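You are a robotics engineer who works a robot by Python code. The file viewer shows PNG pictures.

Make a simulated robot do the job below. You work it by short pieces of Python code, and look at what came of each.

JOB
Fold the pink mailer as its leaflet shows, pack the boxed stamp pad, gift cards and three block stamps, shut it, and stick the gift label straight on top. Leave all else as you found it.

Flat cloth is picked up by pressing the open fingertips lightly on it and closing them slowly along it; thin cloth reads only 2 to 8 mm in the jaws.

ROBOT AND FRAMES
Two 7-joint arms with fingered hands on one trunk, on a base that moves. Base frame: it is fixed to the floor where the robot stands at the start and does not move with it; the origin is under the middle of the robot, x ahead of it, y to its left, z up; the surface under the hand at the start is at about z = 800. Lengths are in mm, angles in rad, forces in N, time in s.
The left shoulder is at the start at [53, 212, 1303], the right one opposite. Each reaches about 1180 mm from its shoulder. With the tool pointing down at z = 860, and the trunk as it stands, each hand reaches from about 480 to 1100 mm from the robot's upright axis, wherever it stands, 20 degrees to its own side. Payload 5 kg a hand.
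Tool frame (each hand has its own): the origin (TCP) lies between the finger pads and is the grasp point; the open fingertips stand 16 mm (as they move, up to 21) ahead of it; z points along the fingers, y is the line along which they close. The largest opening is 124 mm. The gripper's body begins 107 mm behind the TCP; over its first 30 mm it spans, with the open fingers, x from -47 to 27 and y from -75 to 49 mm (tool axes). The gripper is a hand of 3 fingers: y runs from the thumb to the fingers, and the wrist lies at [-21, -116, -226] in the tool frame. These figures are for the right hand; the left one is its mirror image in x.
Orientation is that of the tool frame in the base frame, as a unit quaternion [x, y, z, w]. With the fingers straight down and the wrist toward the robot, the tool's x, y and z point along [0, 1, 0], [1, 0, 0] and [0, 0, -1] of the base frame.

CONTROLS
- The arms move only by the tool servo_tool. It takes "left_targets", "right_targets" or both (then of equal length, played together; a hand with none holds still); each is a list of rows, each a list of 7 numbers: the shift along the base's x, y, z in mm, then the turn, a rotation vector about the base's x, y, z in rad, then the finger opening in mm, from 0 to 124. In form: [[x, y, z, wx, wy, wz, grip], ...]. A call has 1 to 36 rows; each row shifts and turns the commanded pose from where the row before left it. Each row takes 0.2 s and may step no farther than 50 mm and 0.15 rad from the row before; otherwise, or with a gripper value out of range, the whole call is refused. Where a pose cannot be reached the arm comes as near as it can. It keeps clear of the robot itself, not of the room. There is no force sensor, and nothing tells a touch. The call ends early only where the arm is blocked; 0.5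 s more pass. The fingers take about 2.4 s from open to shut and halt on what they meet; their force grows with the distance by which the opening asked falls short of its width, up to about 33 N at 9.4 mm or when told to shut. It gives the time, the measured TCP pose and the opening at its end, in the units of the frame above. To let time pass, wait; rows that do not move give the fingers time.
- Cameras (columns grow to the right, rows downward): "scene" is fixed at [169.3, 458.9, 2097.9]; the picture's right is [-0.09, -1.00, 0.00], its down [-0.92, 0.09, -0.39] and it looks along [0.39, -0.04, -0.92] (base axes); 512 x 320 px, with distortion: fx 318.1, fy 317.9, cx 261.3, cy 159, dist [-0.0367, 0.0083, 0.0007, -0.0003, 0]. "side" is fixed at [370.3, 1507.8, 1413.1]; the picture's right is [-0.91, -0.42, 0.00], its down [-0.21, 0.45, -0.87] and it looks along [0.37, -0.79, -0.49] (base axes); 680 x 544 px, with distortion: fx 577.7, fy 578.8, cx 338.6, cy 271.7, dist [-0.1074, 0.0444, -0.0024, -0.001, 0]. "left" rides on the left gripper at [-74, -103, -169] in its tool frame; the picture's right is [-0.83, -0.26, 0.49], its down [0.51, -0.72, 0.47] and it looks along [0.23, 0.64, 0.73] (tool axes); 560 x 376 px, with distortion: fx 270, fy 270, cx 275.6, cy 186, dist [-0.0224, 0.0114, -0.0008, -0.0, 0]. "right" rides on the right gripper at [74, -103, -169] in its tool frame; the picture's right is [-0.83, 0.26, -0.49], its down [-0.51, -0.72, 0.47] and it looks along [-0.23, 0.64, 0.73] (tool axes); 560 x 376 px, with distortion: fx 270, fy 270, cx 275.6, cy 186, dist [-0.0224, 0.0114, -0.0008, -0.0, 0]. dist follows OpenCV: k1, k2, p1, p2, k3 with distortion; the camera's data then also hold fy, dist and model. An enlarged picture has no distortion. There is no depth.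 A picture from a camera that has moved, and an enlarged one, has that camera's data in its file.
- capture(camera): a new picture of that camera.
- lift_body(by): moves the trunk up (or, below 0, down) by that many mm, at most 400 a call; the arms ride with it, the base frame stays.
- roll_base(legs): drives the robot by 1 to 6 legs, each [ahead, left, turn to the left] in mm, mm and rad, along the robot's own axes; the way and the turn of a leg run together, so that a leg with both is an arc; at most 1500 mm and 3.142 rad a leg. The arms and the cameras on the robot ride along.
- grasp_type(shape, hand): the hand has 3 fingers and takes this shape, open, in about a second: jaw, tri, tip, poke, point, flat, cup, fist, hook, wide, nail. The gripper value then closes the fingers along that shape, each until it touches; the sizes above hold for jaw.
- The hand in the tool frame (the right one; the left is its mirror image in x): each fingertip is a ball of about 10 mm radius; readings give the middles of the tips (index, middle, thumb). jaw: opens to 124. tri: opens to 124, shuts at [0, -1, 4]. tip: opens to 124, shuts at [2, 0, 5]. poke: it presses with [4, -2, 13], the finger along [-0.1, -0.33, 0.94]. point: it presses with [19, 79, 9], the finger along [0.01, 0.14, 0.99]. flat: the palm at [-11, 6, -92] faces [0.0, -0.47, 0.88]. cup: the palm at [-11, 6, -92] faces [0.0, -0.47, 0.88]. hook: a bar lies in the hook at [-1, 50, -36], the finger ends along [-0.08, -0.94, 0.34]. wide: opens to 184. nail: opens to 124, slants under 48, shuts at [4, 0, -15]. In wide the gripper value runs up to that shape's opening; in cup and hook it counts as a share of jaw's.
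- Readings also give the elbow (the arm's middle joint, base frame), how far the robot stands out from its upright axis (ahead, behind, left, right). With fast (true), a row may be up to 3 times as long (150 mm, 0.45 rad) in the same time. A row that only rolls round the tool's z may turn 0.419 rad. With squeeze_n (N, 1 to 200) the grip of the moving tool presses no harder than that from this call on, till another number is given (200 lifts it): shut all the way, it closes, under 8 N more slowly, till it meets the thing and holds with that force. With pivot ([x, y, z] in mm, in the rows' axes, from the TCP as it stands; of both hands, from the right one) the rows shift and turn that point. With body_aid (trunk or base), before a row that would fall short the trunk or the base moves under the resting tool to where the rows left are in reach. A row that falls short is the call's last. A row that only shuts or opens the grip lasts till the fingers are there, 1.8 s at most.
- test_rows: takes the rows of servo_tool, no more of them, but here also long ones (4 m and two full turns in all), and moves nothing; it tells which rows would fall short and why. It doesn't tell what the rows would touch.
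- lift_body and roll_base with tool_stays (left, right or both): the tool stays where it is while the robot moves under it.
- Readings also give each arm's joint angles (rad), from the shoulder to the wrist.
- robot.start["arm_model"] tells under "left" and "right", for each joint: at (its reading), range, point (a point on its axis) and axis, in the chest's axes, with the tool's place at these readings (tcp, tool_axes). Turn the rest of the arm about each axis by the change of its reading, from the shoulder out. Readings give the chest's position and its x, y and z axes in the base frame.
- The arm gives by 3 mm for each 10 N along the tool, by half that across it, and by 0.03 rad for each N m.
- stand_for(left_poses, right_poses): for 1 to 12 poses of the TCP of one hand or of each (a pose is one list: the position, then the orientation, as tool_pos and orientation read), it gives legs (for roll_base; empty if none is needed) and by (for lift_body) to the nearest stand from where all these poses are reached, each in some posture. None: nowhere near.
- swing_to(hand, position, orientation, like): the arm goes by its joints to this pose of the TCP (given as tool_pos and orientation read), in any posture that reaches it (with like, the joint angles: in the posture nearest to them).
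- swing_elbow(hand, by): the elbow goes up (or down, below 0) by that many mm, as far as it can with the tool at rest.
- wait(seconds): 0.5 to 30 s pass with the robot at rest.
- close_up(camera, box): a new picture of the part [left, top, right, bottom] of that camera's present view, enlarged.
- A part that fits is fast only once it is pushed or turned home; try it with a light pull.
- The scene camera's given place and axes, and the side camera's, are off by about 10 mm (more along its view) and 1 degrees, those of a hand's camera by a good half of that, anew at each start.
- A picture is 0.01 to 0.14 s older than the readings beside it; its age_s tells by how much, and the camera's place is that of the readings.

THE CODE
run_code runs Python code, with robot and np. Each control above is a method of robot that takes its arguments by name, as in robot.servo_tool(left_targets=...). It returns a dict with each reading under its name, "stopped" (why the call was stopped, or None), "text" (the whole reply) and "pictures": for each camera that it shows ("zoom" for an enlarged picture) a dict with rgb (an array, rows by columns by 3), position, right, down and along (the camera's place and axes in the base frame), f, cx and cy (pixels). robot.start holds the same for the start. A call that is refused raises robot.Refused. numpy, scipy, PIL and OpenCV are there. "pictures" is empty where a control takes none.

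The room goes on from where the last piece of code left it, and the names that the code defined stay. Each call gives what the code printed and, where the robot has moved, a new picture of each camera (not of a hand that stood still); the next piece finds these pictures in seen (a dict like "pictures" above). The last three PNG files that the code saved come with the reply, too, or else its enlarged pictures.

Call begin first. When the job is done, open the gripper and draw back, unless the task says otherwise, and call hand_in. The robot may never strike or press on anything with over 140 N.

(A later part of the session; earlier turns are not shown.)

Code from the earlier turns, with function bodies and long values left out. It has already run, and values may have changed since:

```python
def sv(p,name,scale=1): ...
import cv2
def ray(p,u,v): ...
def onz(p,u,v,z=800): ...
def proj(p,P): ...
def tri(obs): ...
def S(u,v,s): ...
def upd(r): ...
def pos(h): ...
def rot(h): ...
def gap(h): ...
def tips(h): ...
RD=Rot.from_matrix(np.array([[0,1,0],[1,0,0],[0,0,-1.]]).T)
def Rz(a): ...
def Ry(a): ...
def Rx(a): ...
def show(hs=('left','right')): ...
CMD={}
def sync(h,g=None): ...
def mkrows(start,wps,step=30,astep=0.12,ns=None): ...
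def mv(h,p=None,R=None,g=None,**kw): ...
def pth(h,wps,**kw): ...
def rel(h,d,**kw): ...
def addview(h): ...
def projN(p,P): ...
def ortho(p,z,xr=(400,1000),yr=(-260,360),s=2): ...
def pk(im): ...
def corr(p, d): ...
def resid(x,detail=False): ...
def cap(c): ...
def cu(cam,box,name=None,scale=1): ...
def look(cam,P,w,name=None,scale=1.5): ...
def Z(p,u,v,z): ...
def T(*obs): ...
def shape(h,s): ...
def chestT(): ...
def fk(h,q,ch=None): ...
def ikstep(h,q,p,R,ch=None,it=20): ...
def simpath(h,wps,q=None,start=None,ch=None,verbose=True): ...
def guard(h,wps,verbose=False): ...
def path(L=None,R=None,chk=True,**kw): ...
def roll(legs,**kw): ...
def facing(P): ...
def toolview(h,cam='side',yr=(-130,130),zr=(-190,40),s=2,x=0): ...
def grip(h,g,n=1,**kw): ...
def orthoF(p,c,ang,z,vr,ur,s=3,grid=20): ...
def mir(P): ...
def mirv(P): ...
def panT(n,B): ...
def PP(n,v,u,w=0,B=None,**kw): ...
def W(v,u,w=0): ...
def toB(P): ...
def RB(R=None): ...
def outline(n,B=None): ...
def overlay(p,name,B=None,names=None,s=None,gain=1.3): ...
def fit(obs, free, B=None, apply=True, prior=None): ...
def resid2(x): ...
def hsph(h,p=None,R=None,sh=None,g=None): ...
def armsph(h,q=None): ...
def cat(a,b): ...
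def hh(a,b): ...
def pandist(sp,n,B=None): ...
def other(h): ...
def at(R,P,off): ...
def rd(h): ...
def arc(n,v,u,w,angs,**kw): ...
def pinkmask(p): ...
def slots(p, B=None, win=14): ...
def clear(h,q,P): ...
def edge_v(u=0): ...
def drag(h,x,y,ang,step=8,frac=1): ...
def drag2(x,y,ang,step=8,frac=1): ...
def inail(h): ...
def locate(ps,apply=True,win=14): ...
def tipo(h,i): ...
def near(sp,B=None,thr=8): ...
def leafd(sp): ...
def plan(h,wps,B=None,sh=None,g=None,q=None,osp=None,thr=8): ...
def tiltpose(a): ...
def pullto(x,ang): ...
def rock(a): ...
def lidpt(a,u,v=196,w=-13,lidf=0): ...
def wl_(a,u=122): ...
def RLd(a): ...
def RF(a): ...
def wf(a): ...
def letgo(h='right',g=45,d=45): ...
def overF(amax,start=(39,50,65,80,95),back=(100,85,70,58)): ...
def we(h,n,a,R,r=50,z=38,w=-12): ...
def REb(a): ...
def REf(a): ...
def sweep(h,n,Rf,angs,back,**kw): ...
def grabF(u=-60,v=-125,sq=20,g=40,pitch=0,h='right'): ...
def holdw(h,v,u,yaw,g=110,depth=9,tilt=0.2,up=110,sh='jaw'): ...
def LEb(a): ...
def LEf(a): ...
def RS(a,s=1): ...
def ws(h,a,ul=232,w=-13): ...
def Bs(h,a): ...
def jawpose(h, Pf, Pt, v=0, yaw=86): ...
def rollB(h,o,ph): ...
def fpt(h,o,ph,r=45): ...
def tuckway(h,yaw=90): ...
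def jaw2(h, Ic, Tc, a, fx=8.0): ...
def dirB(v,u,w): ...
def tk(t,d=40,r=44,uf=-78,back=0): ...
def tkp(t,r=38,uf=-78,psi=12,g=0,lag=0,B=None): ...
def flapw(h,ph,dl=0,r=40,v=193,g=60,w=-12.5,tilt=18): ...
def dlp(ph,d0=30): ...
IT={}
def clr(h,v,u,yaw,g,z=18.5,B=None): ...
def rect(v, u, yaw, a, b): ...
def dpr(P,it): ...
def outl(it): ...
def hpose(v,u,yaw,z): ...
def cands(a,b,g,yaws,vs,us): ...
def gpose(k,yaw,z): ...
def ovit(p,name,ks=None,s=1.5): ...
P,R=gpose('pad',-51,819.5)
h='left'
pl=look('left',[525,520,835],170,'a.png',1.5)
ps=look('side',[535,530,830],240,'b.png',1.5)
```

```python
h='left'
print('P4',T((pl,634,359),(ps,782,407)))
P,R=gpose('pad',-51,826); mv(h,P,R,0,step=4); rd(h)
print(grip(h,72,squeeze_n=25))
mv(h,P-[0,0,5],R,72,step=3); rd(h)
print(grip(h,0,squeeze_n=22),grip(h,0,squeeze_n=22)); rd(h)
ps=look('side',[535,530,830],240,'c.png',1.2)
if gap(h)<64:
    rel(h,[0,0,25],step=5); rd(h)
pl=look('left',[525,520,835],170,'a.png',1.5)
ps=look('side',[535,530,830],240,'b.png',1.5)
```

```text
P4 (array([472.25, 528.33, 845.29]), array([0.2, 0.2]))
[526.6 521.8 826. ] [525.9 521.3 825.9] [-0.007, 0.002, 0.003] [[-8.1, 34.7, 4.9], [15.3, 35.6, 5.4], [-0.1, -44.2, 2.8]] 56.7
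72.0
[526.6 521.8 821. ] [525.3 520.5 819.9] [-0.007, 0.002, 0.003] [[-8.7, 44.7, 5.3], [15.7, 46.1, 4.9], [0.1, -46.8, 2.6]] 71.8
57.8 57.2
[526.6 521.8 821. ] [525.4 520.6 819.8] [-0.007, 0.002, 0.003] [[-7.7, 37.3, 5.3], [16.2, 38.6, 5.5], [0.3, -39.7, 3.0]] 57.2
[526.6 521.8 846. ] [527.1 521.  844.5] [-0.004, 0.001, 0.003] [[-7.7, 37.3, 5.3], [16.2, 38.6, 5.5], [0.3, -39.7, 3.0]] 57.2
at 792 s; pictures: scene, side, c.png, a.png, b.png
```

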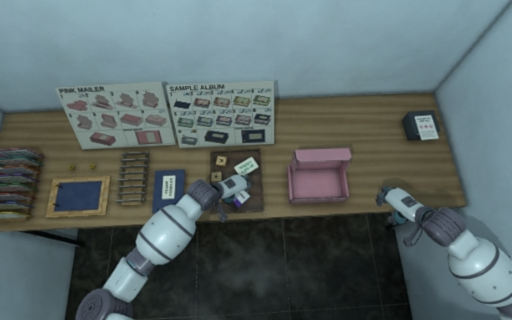

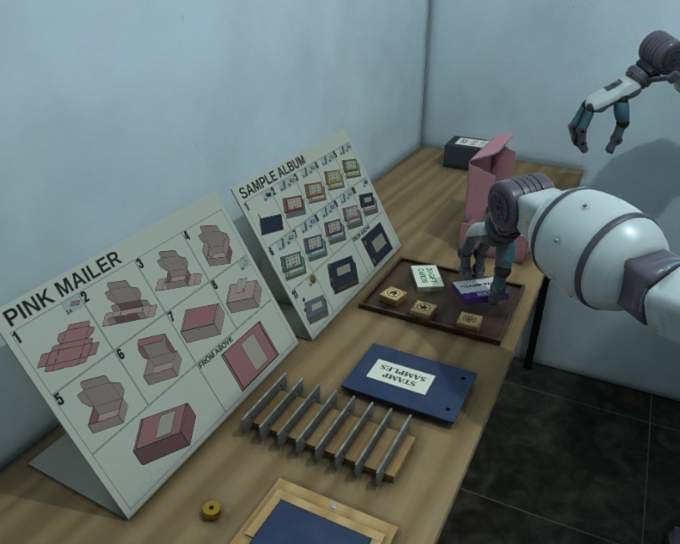

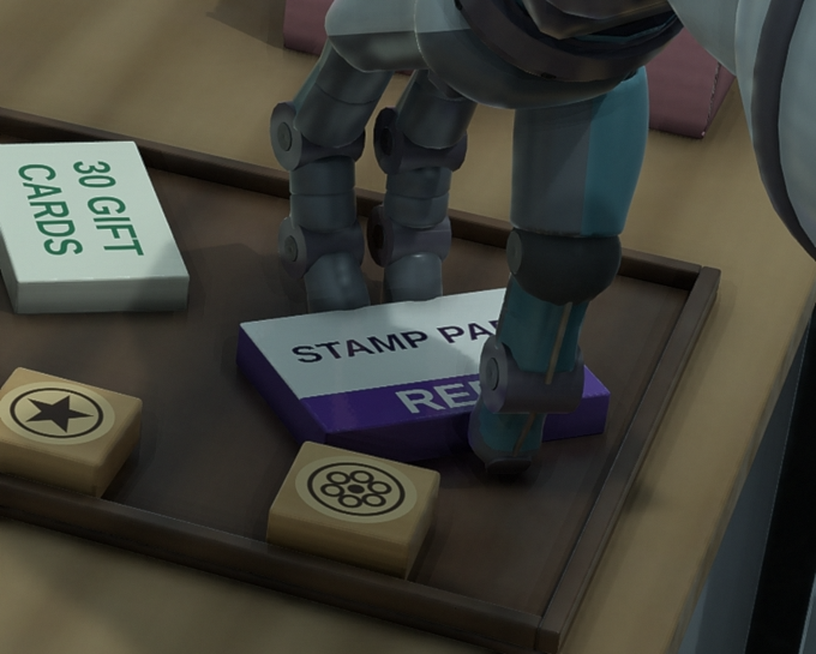

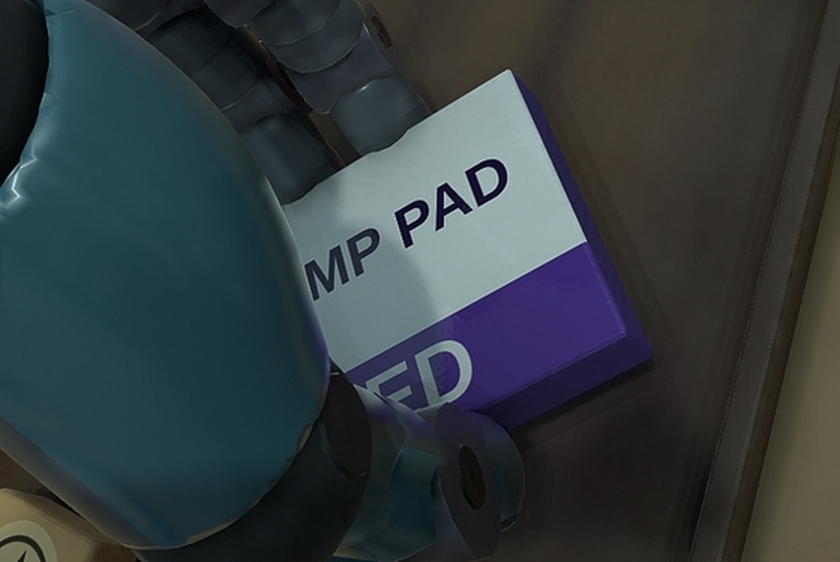

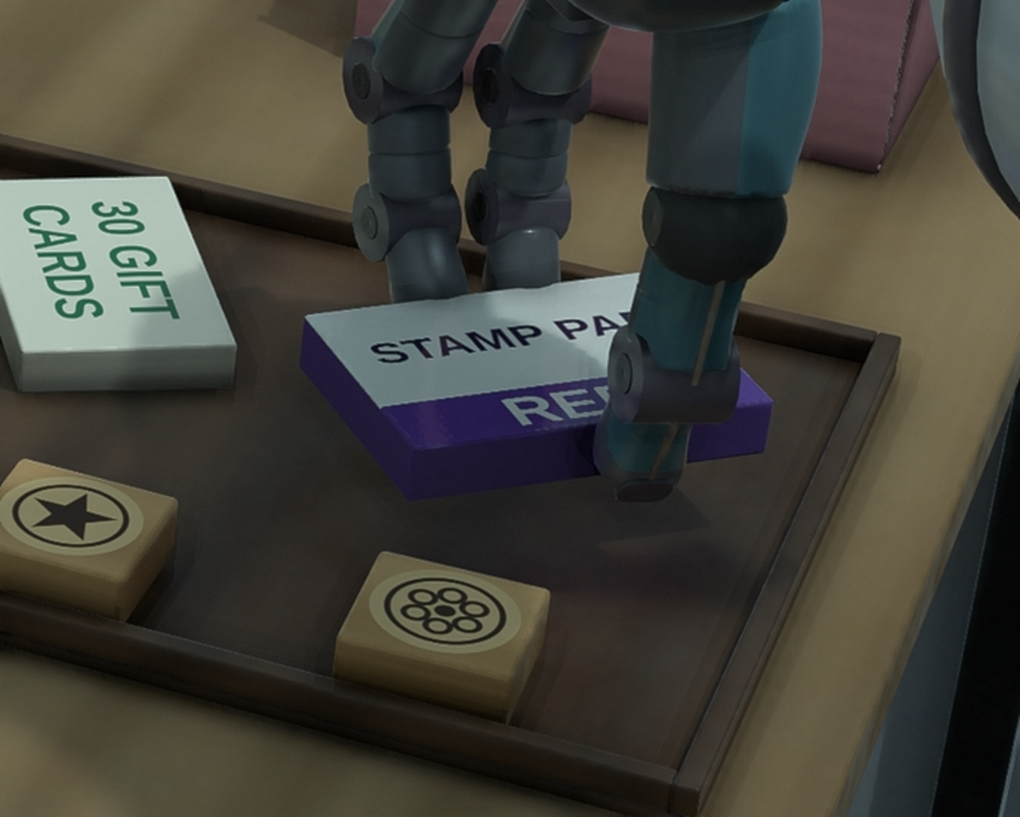

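```python
h='left'
def topath(v,u,yaw,zup=103):
    P,R=hpose(v,u,yaw,zup)
    return [(W(-70,210,zup),R),(W(-70,toB(P)[1],zup),R),(P-[0,0,8],R)]
w=[(CMD[h][0]*[1,1,0]+[0,0,905],CMD[h][1])]+topath(-9.5,-39,4)
plan(h,w+[hpose(-9.5,-39,4,55),hpose(-9.5,-39,4,17)],g=60,thr=12)
pth(h,w,step=20); sync(h,0); rd(h)
pb=look('scene',W(0,0,60),360,'a.png',2); overlay(pb,'a.png',s=2)
pr=look('right',W(0,-20,70),330,'b.png',1.5); overlay(pr,'b.png',s=1.5)
```

```text
0 [527. 522. 905.] q [ 1.9  1.2 -1.  -0.1]     {}
1 [489. 406. 905.] q [ 2.1  0.4 -1.6  1.1]     {}
2 [476. 154. 905.] q [ 1.8  0.2 -1.8  1.2]    hh (29, 'cam', 'palm') {}
3 [536. 151. 897.] q [ 1.7  0.3 -1.7  1.2]    hh (17, 'cam', 'index0') {'lid': (5.9, 'mid0')}
4 [536. 151. 857.] q [ 1.6  0.2 -1.6  1.2]    hh (17, 'cam', 'index0') {'F': (10.5, 'thumb1'), 'lid': (5.5, 'mid0')}
5 [536. 151. 819.] q [ 1.6  0.2 -1.5  1.2]    hh (23, 'cam', 'index1') {'base': (2.5, 'mid2'), 'F': (6.9, 'thumb1'), 'B': (5.2, 'mid0'), 'lid': (6.9, 'mid0'), 'table': (4.5, 'mid2')}
[536.9 151.2 898.6] [536.9 151.2 898.6] [0.0, 0.0, 0.0] [[-8.2, 5.5, 4.9], [16.2, 2.6, 3.2], [0.3, -4.6, 2.2]] 0.0
at 798 s; pictures: scene, left, side, a.png, b.png
```

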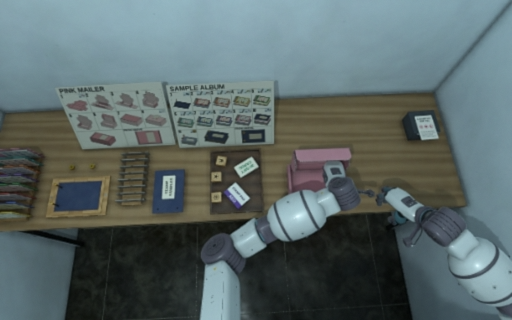

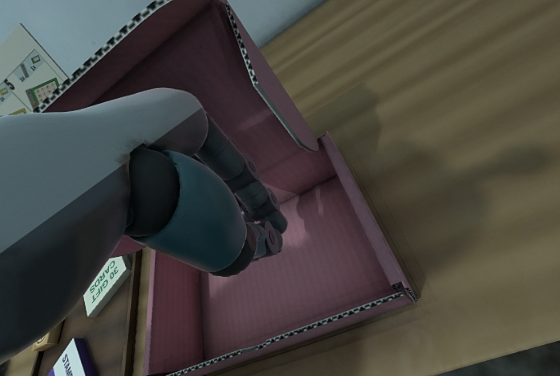

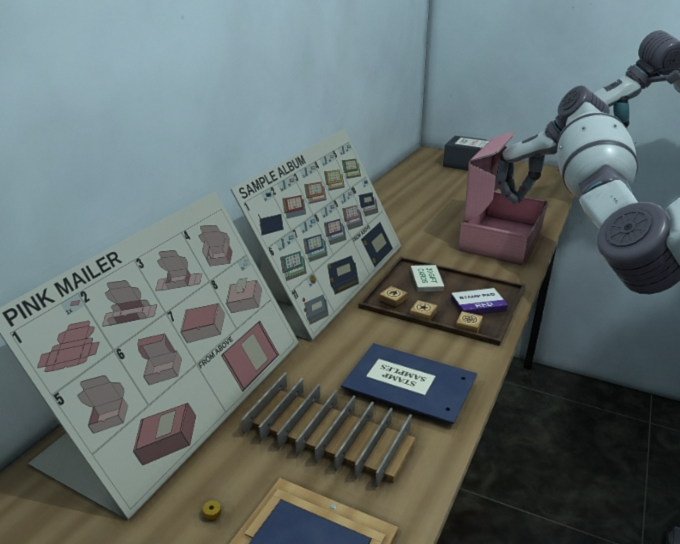

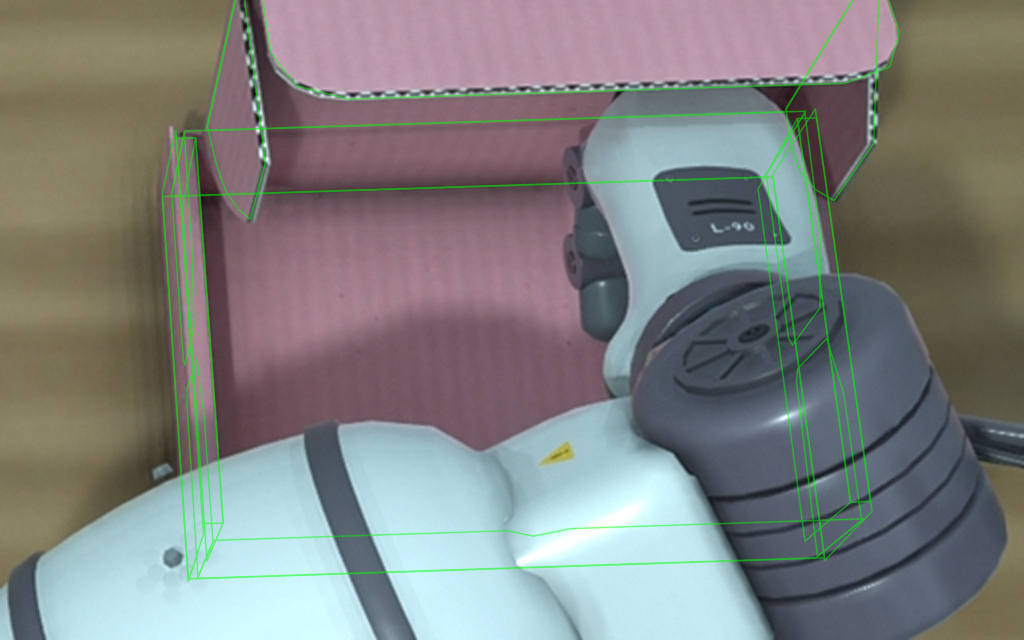

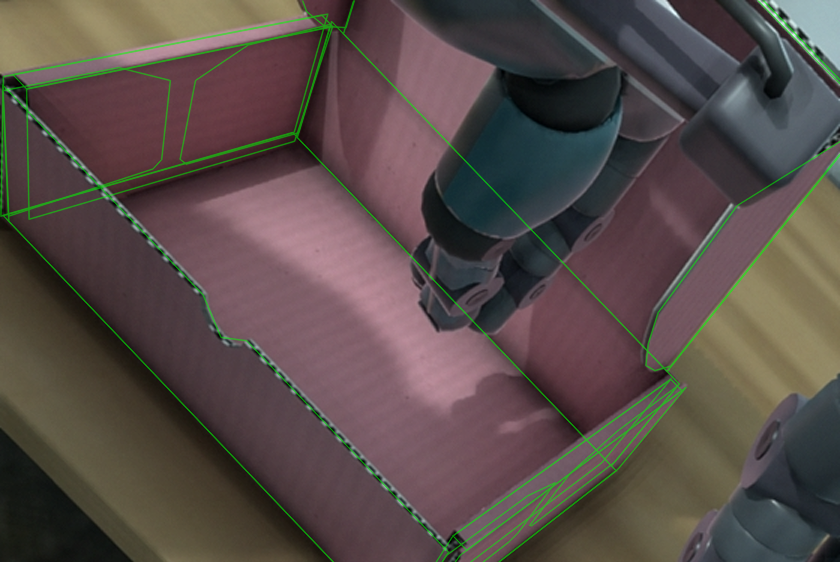

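```python
rel('right',[-40,-70,0])
h='left'
pth(h,[(W(-70,-39,110),None,60),(W(-90,210,130),None,72),(np.array([400,720,1000.]),Rz(-30)*RD,72)]); sync(h)
pi1=look('scene',[560,535,815],300,'b.png',2)
pi2=look('side',[560,535,815],260,'c.png',1.5)
```

```text
err left [-0.9 -0.1 -3. ] [-0.01 -0.    0.  ]
at 805 s; pictures: scene, right, left, side, b.png, c.png
```

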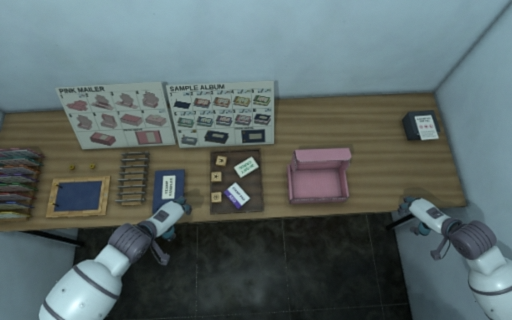

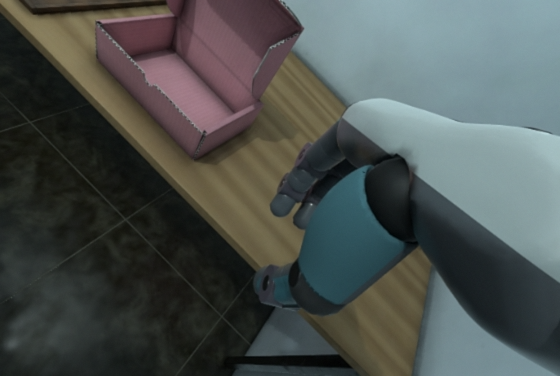

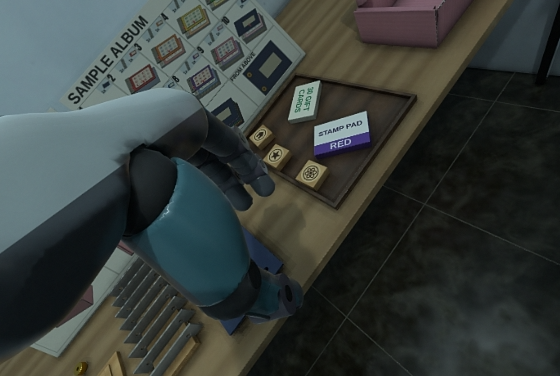

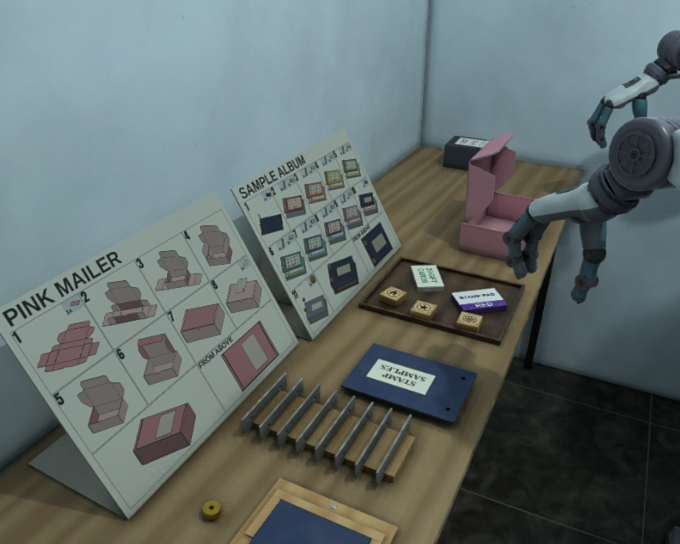

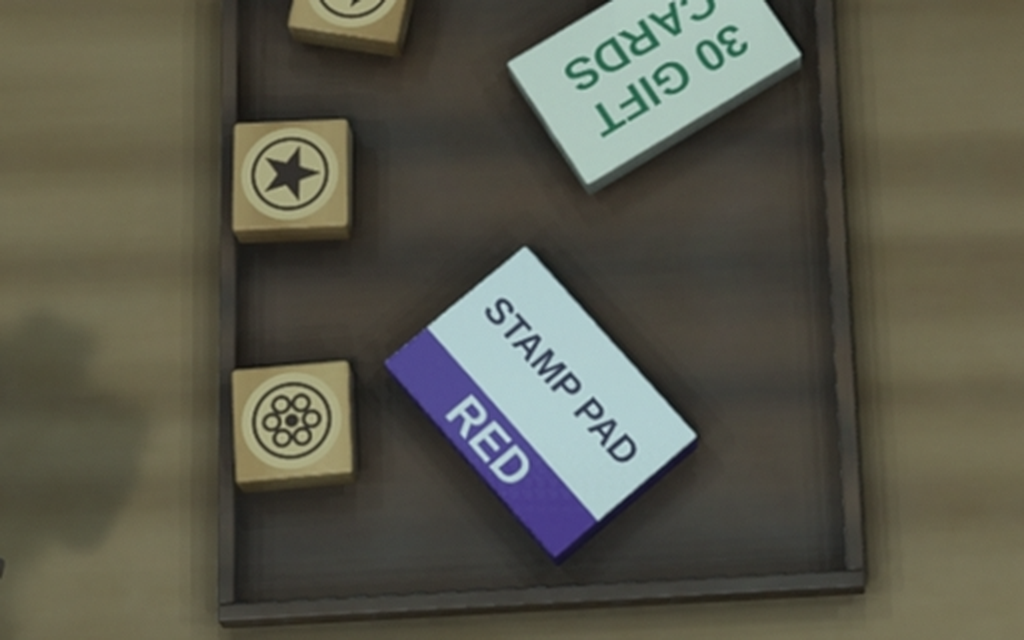

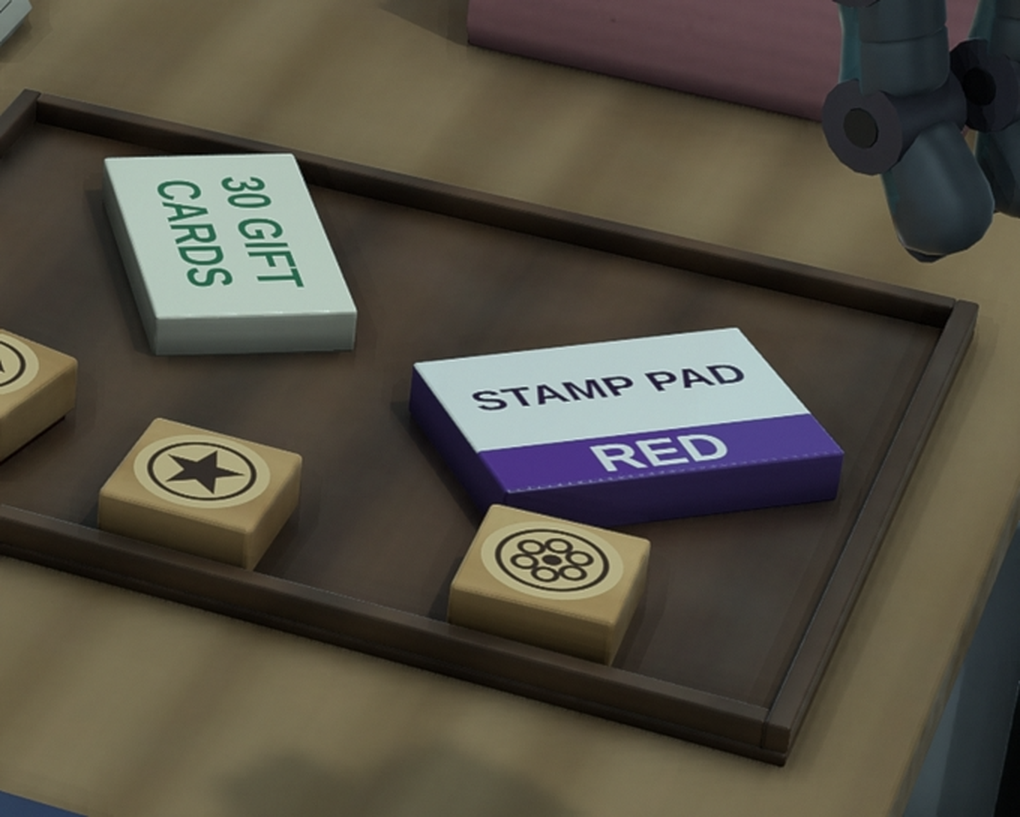

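```python
def setit(k,C):
    C=np.array(C); e1=(C[1]-C[0]+C[2]-C[3])/2; e2=(C[2]-C[1]+C[3]-C[0])/2
    IT[k]=dict(c=C.mean(0),e1=e1,e2=e2)
    print(k,np.round(C.mean(0),1),'e1',round(np.linalg.norm(e1),1),round(np.degrees(np.arctan2(e1[1],e1[0])),1),'e2',round(np.linalg.norm(e2),1),round(np.degrees(np.arctan2(e2[1],e2[0])),1),'z',np.round(C[:,2],1))
setit('pad',[T((pi1,*a),(pi2,*b))[0] for a,b in (((385,362),(505,492)),((525,247),(413,363)),((697,436),(738,328)),((555,555),(843,455)))])
h='left'
ya=np.degrees(np.arctan2(IT['pad']['e1'][1],IT['pad']['e1'][0]))
P,R=gpose('pad',ya,860)
pth(h,[(P+[0,0,60],R,76),(P,R,76)]); sync(h,76); mv(h,P-[0,0,30],R,76,step=8); sync(h,76); mv(h,P-[0,0,35],R,76,step=5); rd(h)
for i in range(7):
    rel(h,[0,0,-1.5]); print(round(CMD[h][0][2],1),pos(h),np.round(tips(h)[:,2],1),np.round((rot(h)*CMD[h][1].inv()).as_rotvec(),3))
    if pos(h)[2]-CMD[h][0][2]>3.5: break
ps=look('side',[535,530,820],180,'b.png',1.5)
```

```text
pad [530.8 526.  817.2] e1 63.0 -53.5 e2 91.4 -143.1 z [817.3 817.5 817.3 816.8]
  err left [ 0.21 -2.65  0.2 ] [ 0.01 -0.   -0.  ]
[528.  523.9 825. ] [528.6 523.9 824.3] [0.001, 0.003, 0.002] [[-9.4, 46.8, 4.4], [16.3, 47.5, 4.9], [0.3, -47.7, 2.8]] 74.1
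823.5 [527.9 525.6 823.8] [819.3 818.8 821.1] [0. 0. 0.]
822.0 [527.7 524.5 820.5] [816.1 815.6 817.7] [0. 0. 0.]
820.5 [528.  524.8 820.6] [816.2 815.7 817.8] [0. 0. 0.]
819.0 [528.7 524.3 819.9] [815.6 816.6 817. ] [-0. -0.  0.]
  err left [1.21 0.55 2.7 ] [-0. -0.  0.]
817.5 [529.2 524.5 820.2] [815.8 815.6 817. ] [-0. -0.  0.]
  err left [1.01 0.55 4.  ] [-0.   -0.01  0.  ]
816.0 [529.  524.5 820. ] [815.7 815.6 817. ] [-0.   -0.01  0.  ]
at 812 s; pictures: scene, left, side, b.png
```

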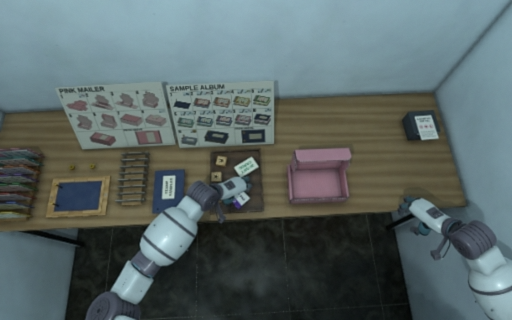

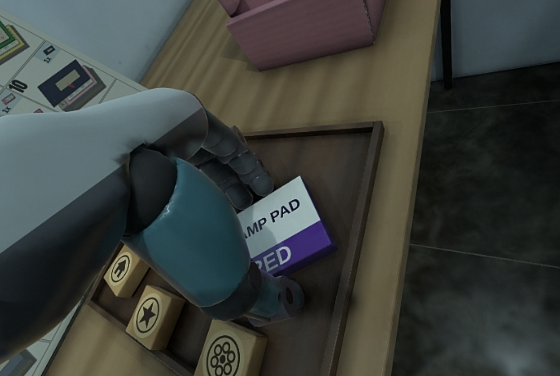

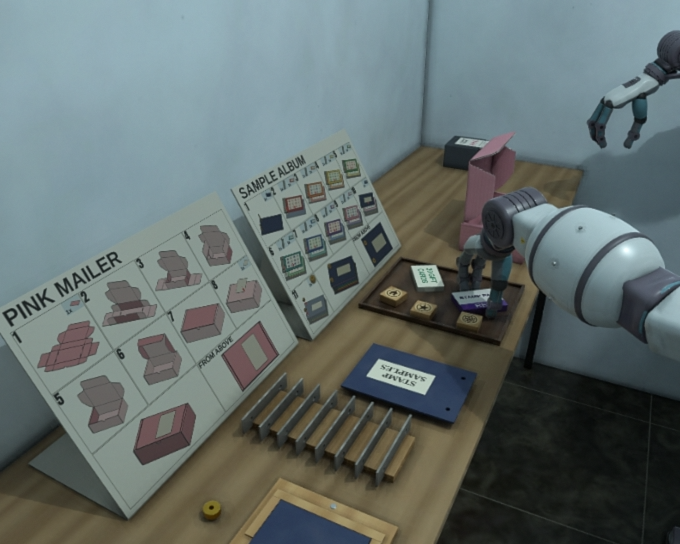

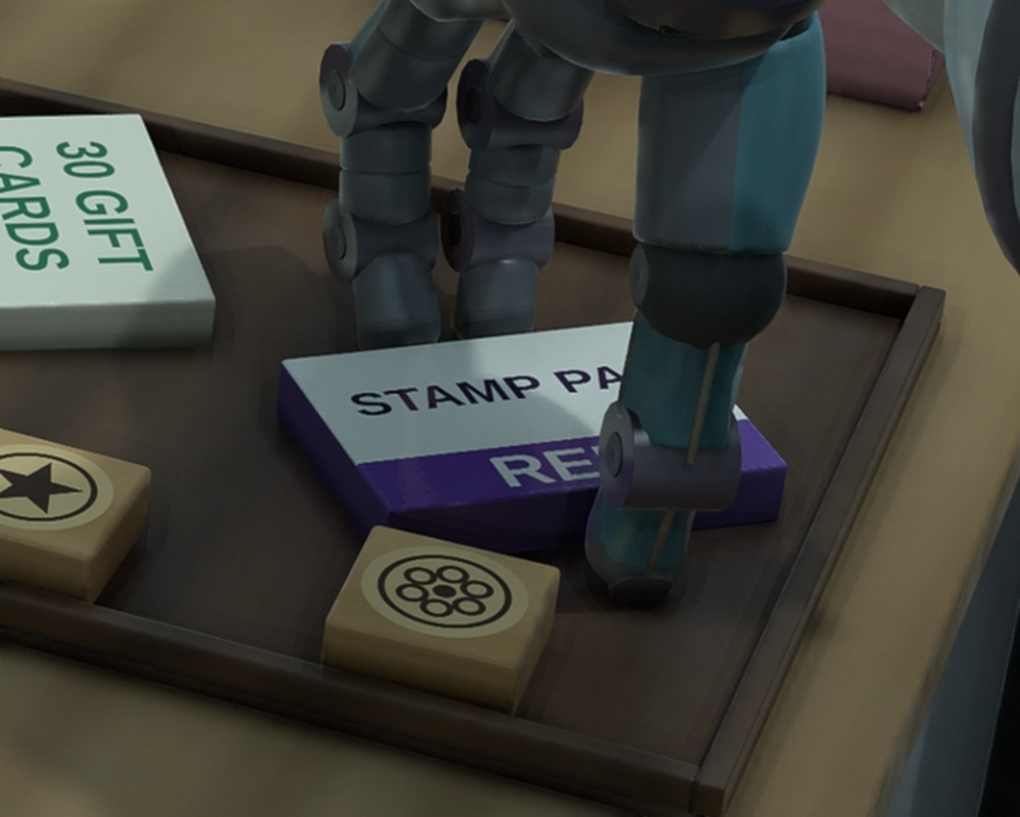

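```python
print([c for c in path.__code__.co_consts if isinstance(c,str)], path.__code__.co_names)
h='left'
def trk(p0,p1,P,w=14):
    # image shift (px) of a patch round world point P between two hand pictures
    uv=projN(p0,np.array([P]))[0]; a=cv2.cvtColor(np.asarray(p0['rgb']),cv2.COLOR_RGB2GRAY).astype(np.float32); b=cv2.cvtColor(np.asarray(p1['rgb']),cv2.COLOR_RGB2GRAY).astype(np.float32)
    x,y=int(uv[0]),int(uv[1]); t=a[y-w:y+w,x-w:x+w]; S=b[y-w-15:y+w+15,x-w-15:x+w+15]
    t=cv2.resize(t,None,fx=4,fy=4,interpolation=cv2.INTER_CUBIC); S=cv2.resize(S,None,fx=4,fy=4,interpolation=cv2.INTER_CUBIC)
    m=cv2.matchTemplate(S,t,cv2.TM_CCOEFF_NORMED); _,mx,_,l=cv2.minMaxLoc(m); return (l[0]/4-15,l[1]/4-15,round(mx,2))
mv(h,CMD[h][0]*[1,1,0]+[0,0,820],step=2)
print(grip(h,66,squeeze_n=20)); print(grip(h,0,2,squeeze_n=9)); rd(h)
d=IT['pad']; Q1=d['c']+d['e2']*0.3+d['e1']*0.15; Q2=d['c']+d['e2']*0.05-d['e1']*0.3
p0=cap('left')
rel(h,[0,0,6],step=2); rd(h); p1=cap('left'); print(trk(p0,p1,Q1),trk(p0,p1,Q2))
for i in range(3):
    upd(robot.wait(seconds=2)); p1=cap('left'); print(gap(h),trk(p0,p1,Q1),trk(p0,p1,Q2))
for i in range(2):
    rel(h,[15,-15,0],step=22); rel(h,[-15,15,0],step=22); p1=cap('left'); print(gap(h),trk(p0,p1,Q1),trk(p0,p1,Q2))
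ps=look('side',[535,530,820],180,'b.png',1.5)
```

```text
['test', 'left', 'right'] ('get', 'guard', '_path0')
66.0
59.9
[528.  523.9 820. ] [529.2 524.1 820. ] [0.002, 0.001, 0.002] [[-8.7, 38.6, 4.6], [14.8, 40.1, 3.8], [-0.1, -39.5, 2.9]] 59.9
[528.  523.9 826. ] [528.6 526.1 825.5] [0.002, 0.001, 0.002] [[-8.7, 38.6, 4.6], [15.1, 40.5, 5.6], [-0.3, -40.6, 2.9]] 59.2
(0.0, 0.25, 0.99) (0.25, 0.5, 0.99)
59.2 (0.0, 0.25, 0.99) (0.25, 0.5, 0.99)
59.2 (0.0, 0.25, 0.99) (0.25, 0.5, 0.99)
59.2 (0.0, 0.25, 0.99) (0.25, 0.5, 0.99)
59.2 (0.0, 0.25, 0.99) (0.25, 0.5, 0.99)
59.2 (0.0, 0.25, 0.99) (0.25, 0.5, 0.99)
at 826 s; pictures: scene, left, side, b.png
```

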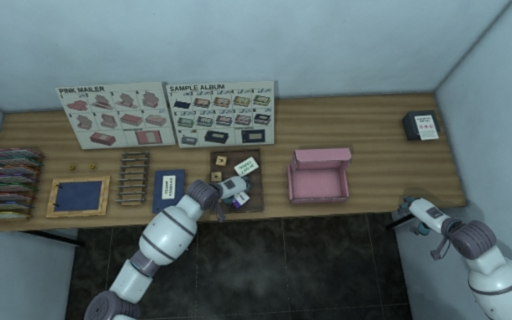

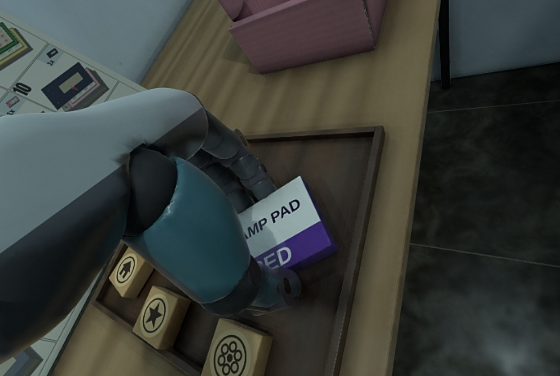

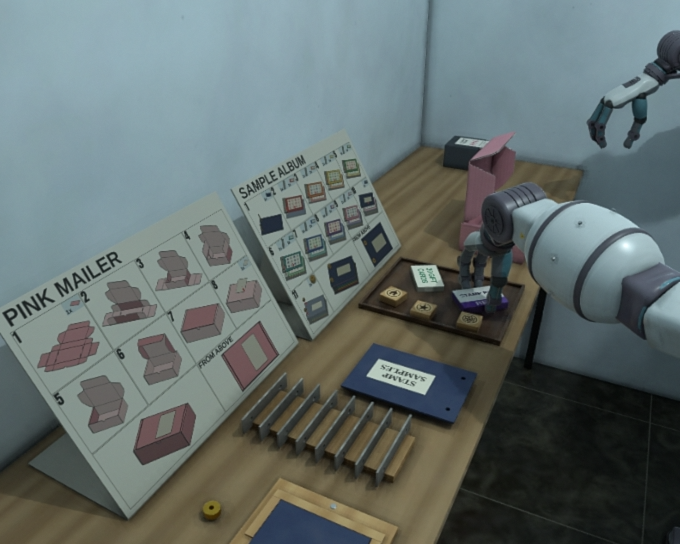

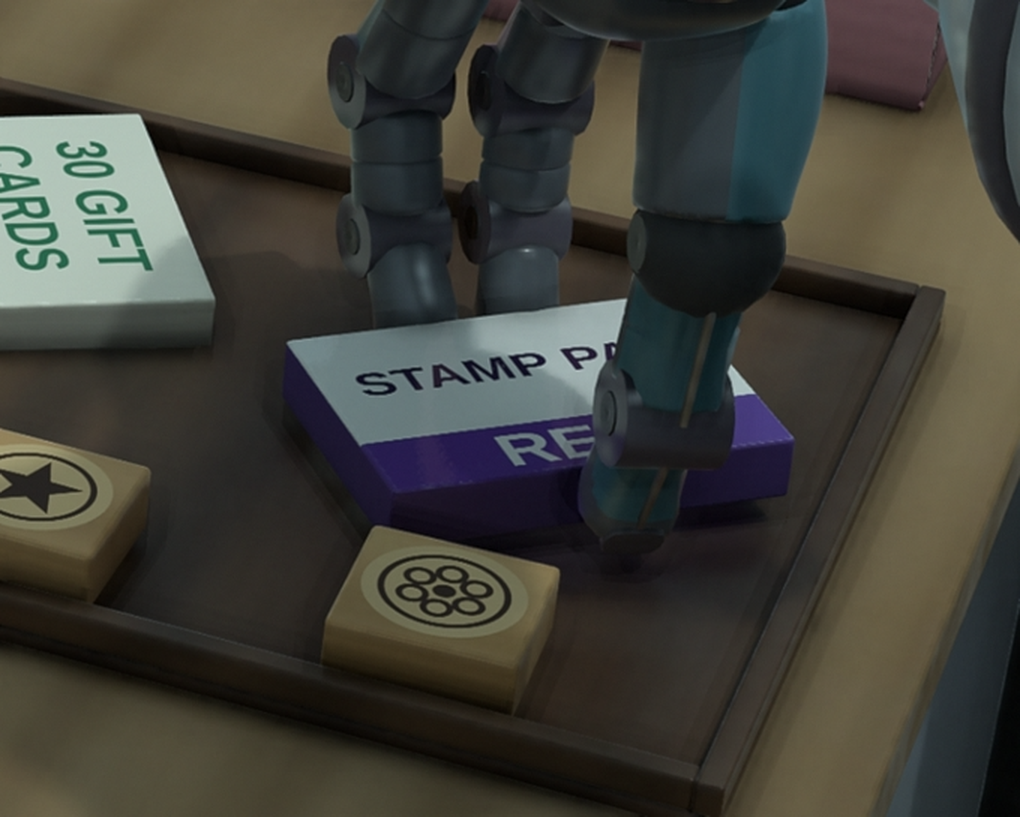

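```python
h='left'
LOG=[]
class RB_(object):
    def __init__(s,r): object.__setattr__(s,'_r',r)
    def __getattr__(s,n):
        f=getattr(s._r,n)
        if n=='servo_tool':
            def g(**kw): LOG.append(kw); return f(**kw)
            return g
        return f
robot0=robot; robot=RB_(robot0)
P=CMD[h][0].copy(); R=CMD[h][1]
pth(h,[(P+[0,0,18],R),(P,R)],step=20); print(LOG[-1] if LOG else 'nolog')
p1=cap('left'); print(gap(h),trk(p0,p1,Q1),trk(p0,p1,Q2))
pth(h,[(P+[0,0,3],Rz(15)*R),(P,R)],step=20)
p1=cap('left'); print(gap(h),trk(p0,p1,Q1),trk(p0,p1,Q2))
robot=robot0
```

```text
{'left_targets': [[0.0, 0.0, 18.0, 0.0, 0.0, 0.0, 0.0], [0.0, 0.0, -18.0, 0.0, 0.0, 0.0, 0.0]]}
59.2 (0.0, 0.25, 0.99) (0.25, 0.5, 0.99)
59.1 (0.0, 0.25, 0.99) (0.25, 0.5, 0.99)
at 828 s; pictures: scene, side
```

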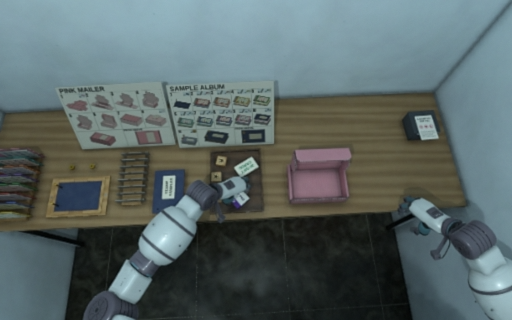

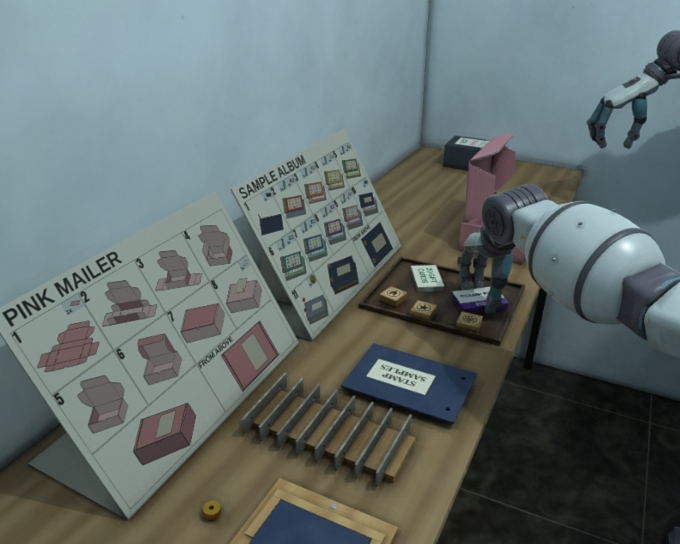

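```python
h='left'
def carry(h,wps,gmin,step=12):
    for w in wps:
        pth(h,[w],step=step,astep=0.1)
        if gap(h)<gmin: print('LOST',gap(h),pos(h)); return False
    return True
P,R=hpose(-9.5,-39,4,96)
w=[(CMD[h][0]*[1,1,0]+[0,0,842],CMD[h][1]),(W(-55,215,40),Rz(-25)*RD),(W(-62,200,96),R),(W(-62,60,96),R),(W(-35,-20,96),R),(P-[0,0,4],R)]
plan(h,w,g=60,thr=12)
ok=carry(h,w,50); sync(h,0); rd(h); p1=cap('left'); print(gap(h),trk(p0,p1,Q1),trk(p0,p1,Q2))
pr=look('right',W(0,-20,70),330,'b.png',1.5); overlay(pr,'b.png',s=1.5)
```

```text
0 [528. 524. 842.] q [ 1.8  1.2 -1.  -0.2]     {}
1 [504. 411. 842.] q [ 2.   0.6 -1.2  0.6]     {}
2 [496. 396. 898.] q [ 2.1  0.3 -1.6  1. ]     {}
3 [489. 256. 898.] q [ 1.9  0.2 -1.7  1.1]     {'fL': (8.4, 'mid0')}
4 [512. 175. 898.] q [ 1.8  0.2 -1.7  1.1]     {}
5 [536. 151. 894.] q [ 1.7  0.2 -1.7  1.1]     {'lid': (5.8, 'mid0')}
  err left [-0.28  2.75 -1.  ] [0. 0. 0.]
[536.2 151.  893.6] [536.2 151.  893.6] [0.0, 0.0, 0.0] [[-8.3, 37.4, 5.0], [16.0, 38.8, 5.0], [0.0, -41.0, 4.1]] 58.2
58.2 (0.5, 1.5, 0.98) (0.25, 1.25, 0.92)
at 840 s; pictures: scene, left, side, b.png
```

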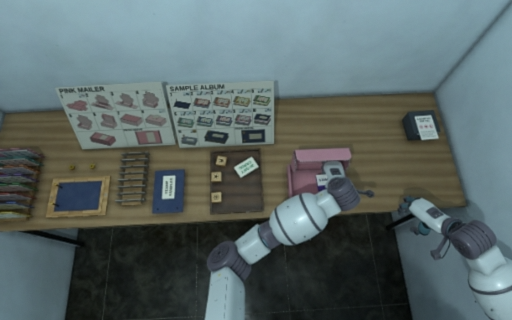

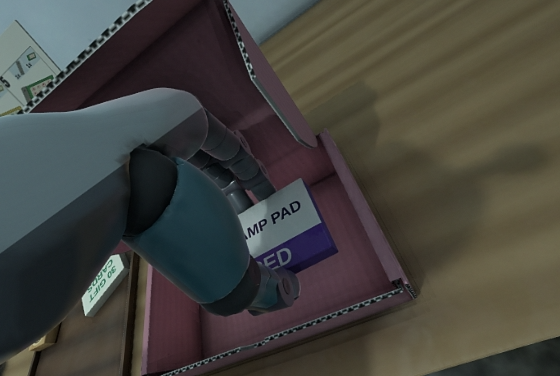

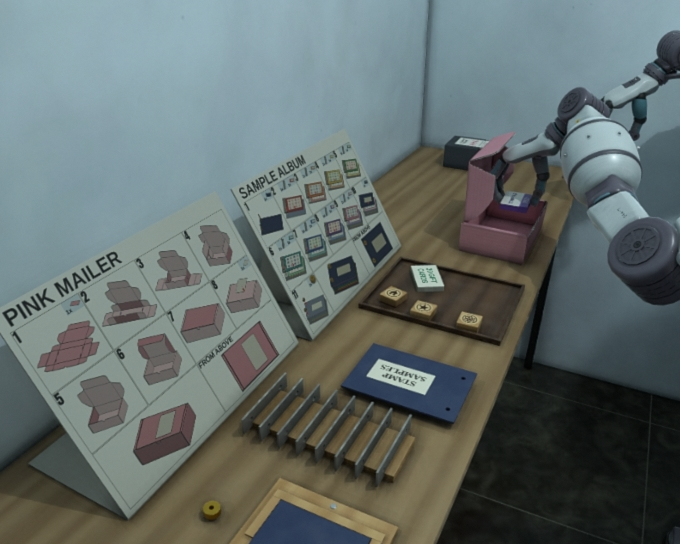

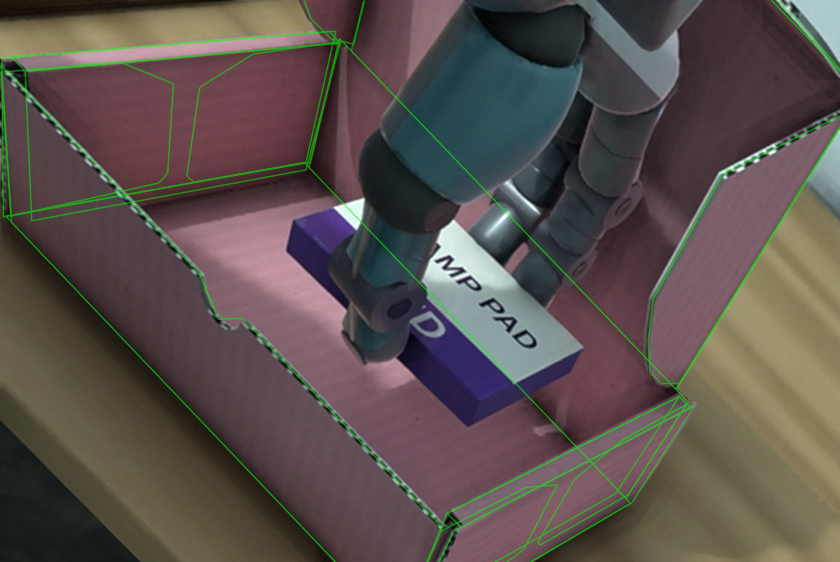

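```python
h='left'
ok=carry(h,[hpose(-9.5,-39,4,30)],50,step=12); carry(h,[hpose(-9.5,-39,4,16.8)],50,step=4); rd(h)
print(grip(h,69,squeeze_n=20))
pth(h,[hpose(-9.5,-39,4,45)],step=8); pth(h,[hpose(-9.5,-39,4,92),hpose(-75,-20,4,110),(W(-90,200,130),Rz(0)*RD)]); sync(h)
pb=look('scene',W(0,0,60),360,'a.png',2); overlay(pb,'a.png',s=2)
pr=look('right',W(0,-20,30),330,'b.png',1.5); overlay(pr,'b.png',s=1.5)
```

```text
[536.4 151.1 818.8] [538.  151.1 819.1] [-0.001, -0.001, -0.001] [[-8.2, 39.1, 5.1], [16.0, 38.8, 5.0], [-0.7, -40.9, 3.6]] 59.2
69.1
  err left [-1.92  1.4   1.2 ] [-0.01 -0.   -0.  ]
at 849 s; pictures: scene, left, side, a.png, b.png
```

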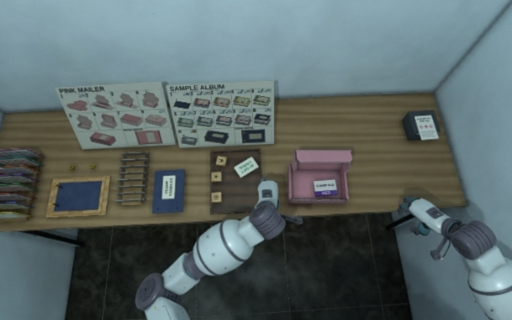

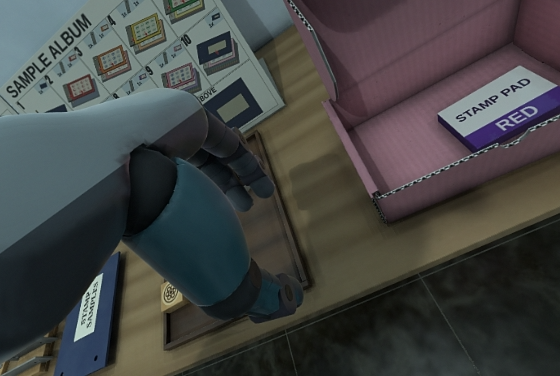

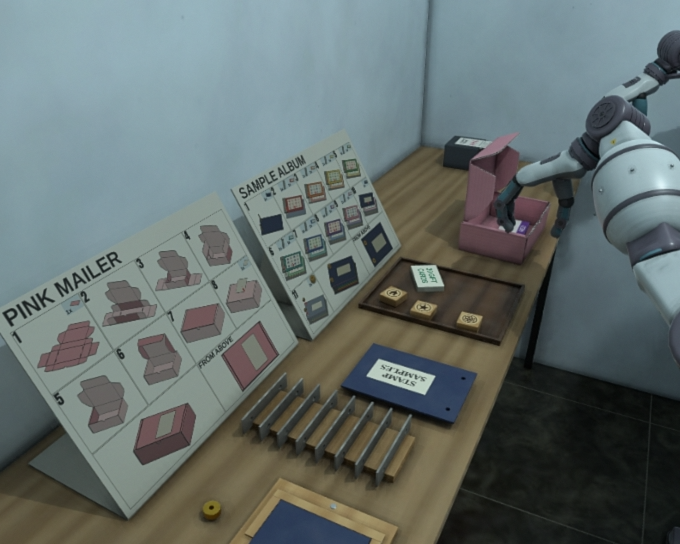

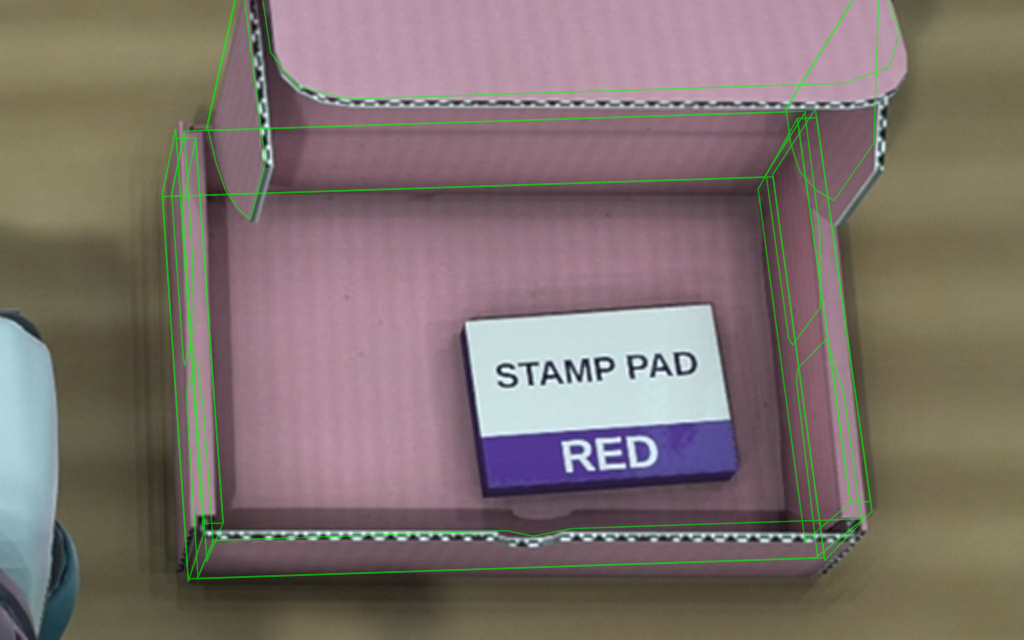

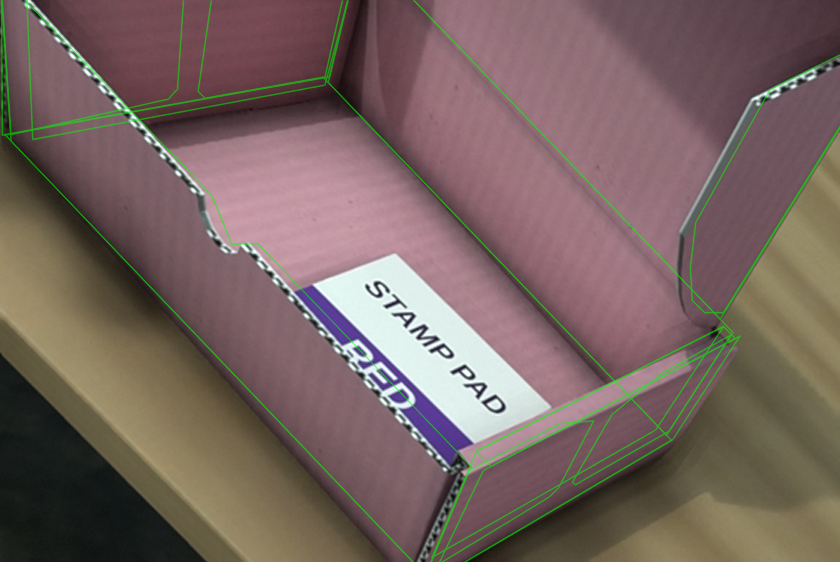

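```python
r=fit([(pb,180,573,'base',-75,117),(pb,820,576,'base',-75,-117),(pb,254,221,'fL',205,163),(pb,837,224,'fR',205,-163),(pb,882,168,'fR',258.5,-163),(pb,268,164,'fL',258.5,163)],['x','y','ang','fL','fR'])
Cp=np.array([Z(pb,*a,815.3) for a in ((465,322),(712,303),(738,470),(484,490))]); print([toB(c) for c in Cp]); PADC=Cp.mean(0); print(toB(PADC))
h='left'
ya=28.2
P,R=gpose('cards',ya,860)
plan(h,[(P+[-60,0,60],R,70),(P,R,70),(P-[0,0,40],R,70)])
pth(h,[(P+[-60,0,60],R,70),(P,R,70)]); sync(h,70); mv(h,P-[0,0,28],R,70,step=8); sync(h,70); mv(h,P-[0,0,28],R,70); rd(h)
pl=look('left',[650,480,815],200,'a.png',1.5); ovit(pl,'a.png',['cards'])
ps=look('side',[650,480,825],200,'b.png',1.5); ovit(ps,'b.png',['cards'])
```

```text
{'x': 544.3, 'y': 193.0, 'ang': -5.2, 'fL': 95.7, 'fR': 94.7} res [-0.9  2.   0.8  2.2 -0.3 -1.1  1.  -1.1 -0.8 -1.3  0.1 -1. ]
[array([18.98,  9.41, 13.3 ]), array([ 26.83, -82.43,  13.3 ]), array([-37.03, -86.7 ,  13.3 ]), array([-45.02,   6.07,  13.3 ])]
[ -9.06 -38.41  13.3 ]
0 [595. 476. 920.] q [ 1.8  0.2 -1.8  1.2]     {}
1 [655. 476. 860.] q [ 1.6  0.2 -1.6  1.2]     {}
2 [655. 476. 820.] q [ 1.6  0.2 -1.6  1.2]   leaf (58, 'index2')  {'table': (5.6, 'mid2')}
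  err left [ 2.2  -0.28 -2.3 ] [-0.    0.01  0.  ]
[654.8 475.6 832. ] [655.2 475.4 832.1] [-0.003, 0.002, -0.004] [[-8.0, 43.9, 4.8], [16.2, 43.8, 5.4], [-0.6, -46.4, 3.2]] 69.1
at 853 s; pictures: scene, left, side, a.png, b.png
```

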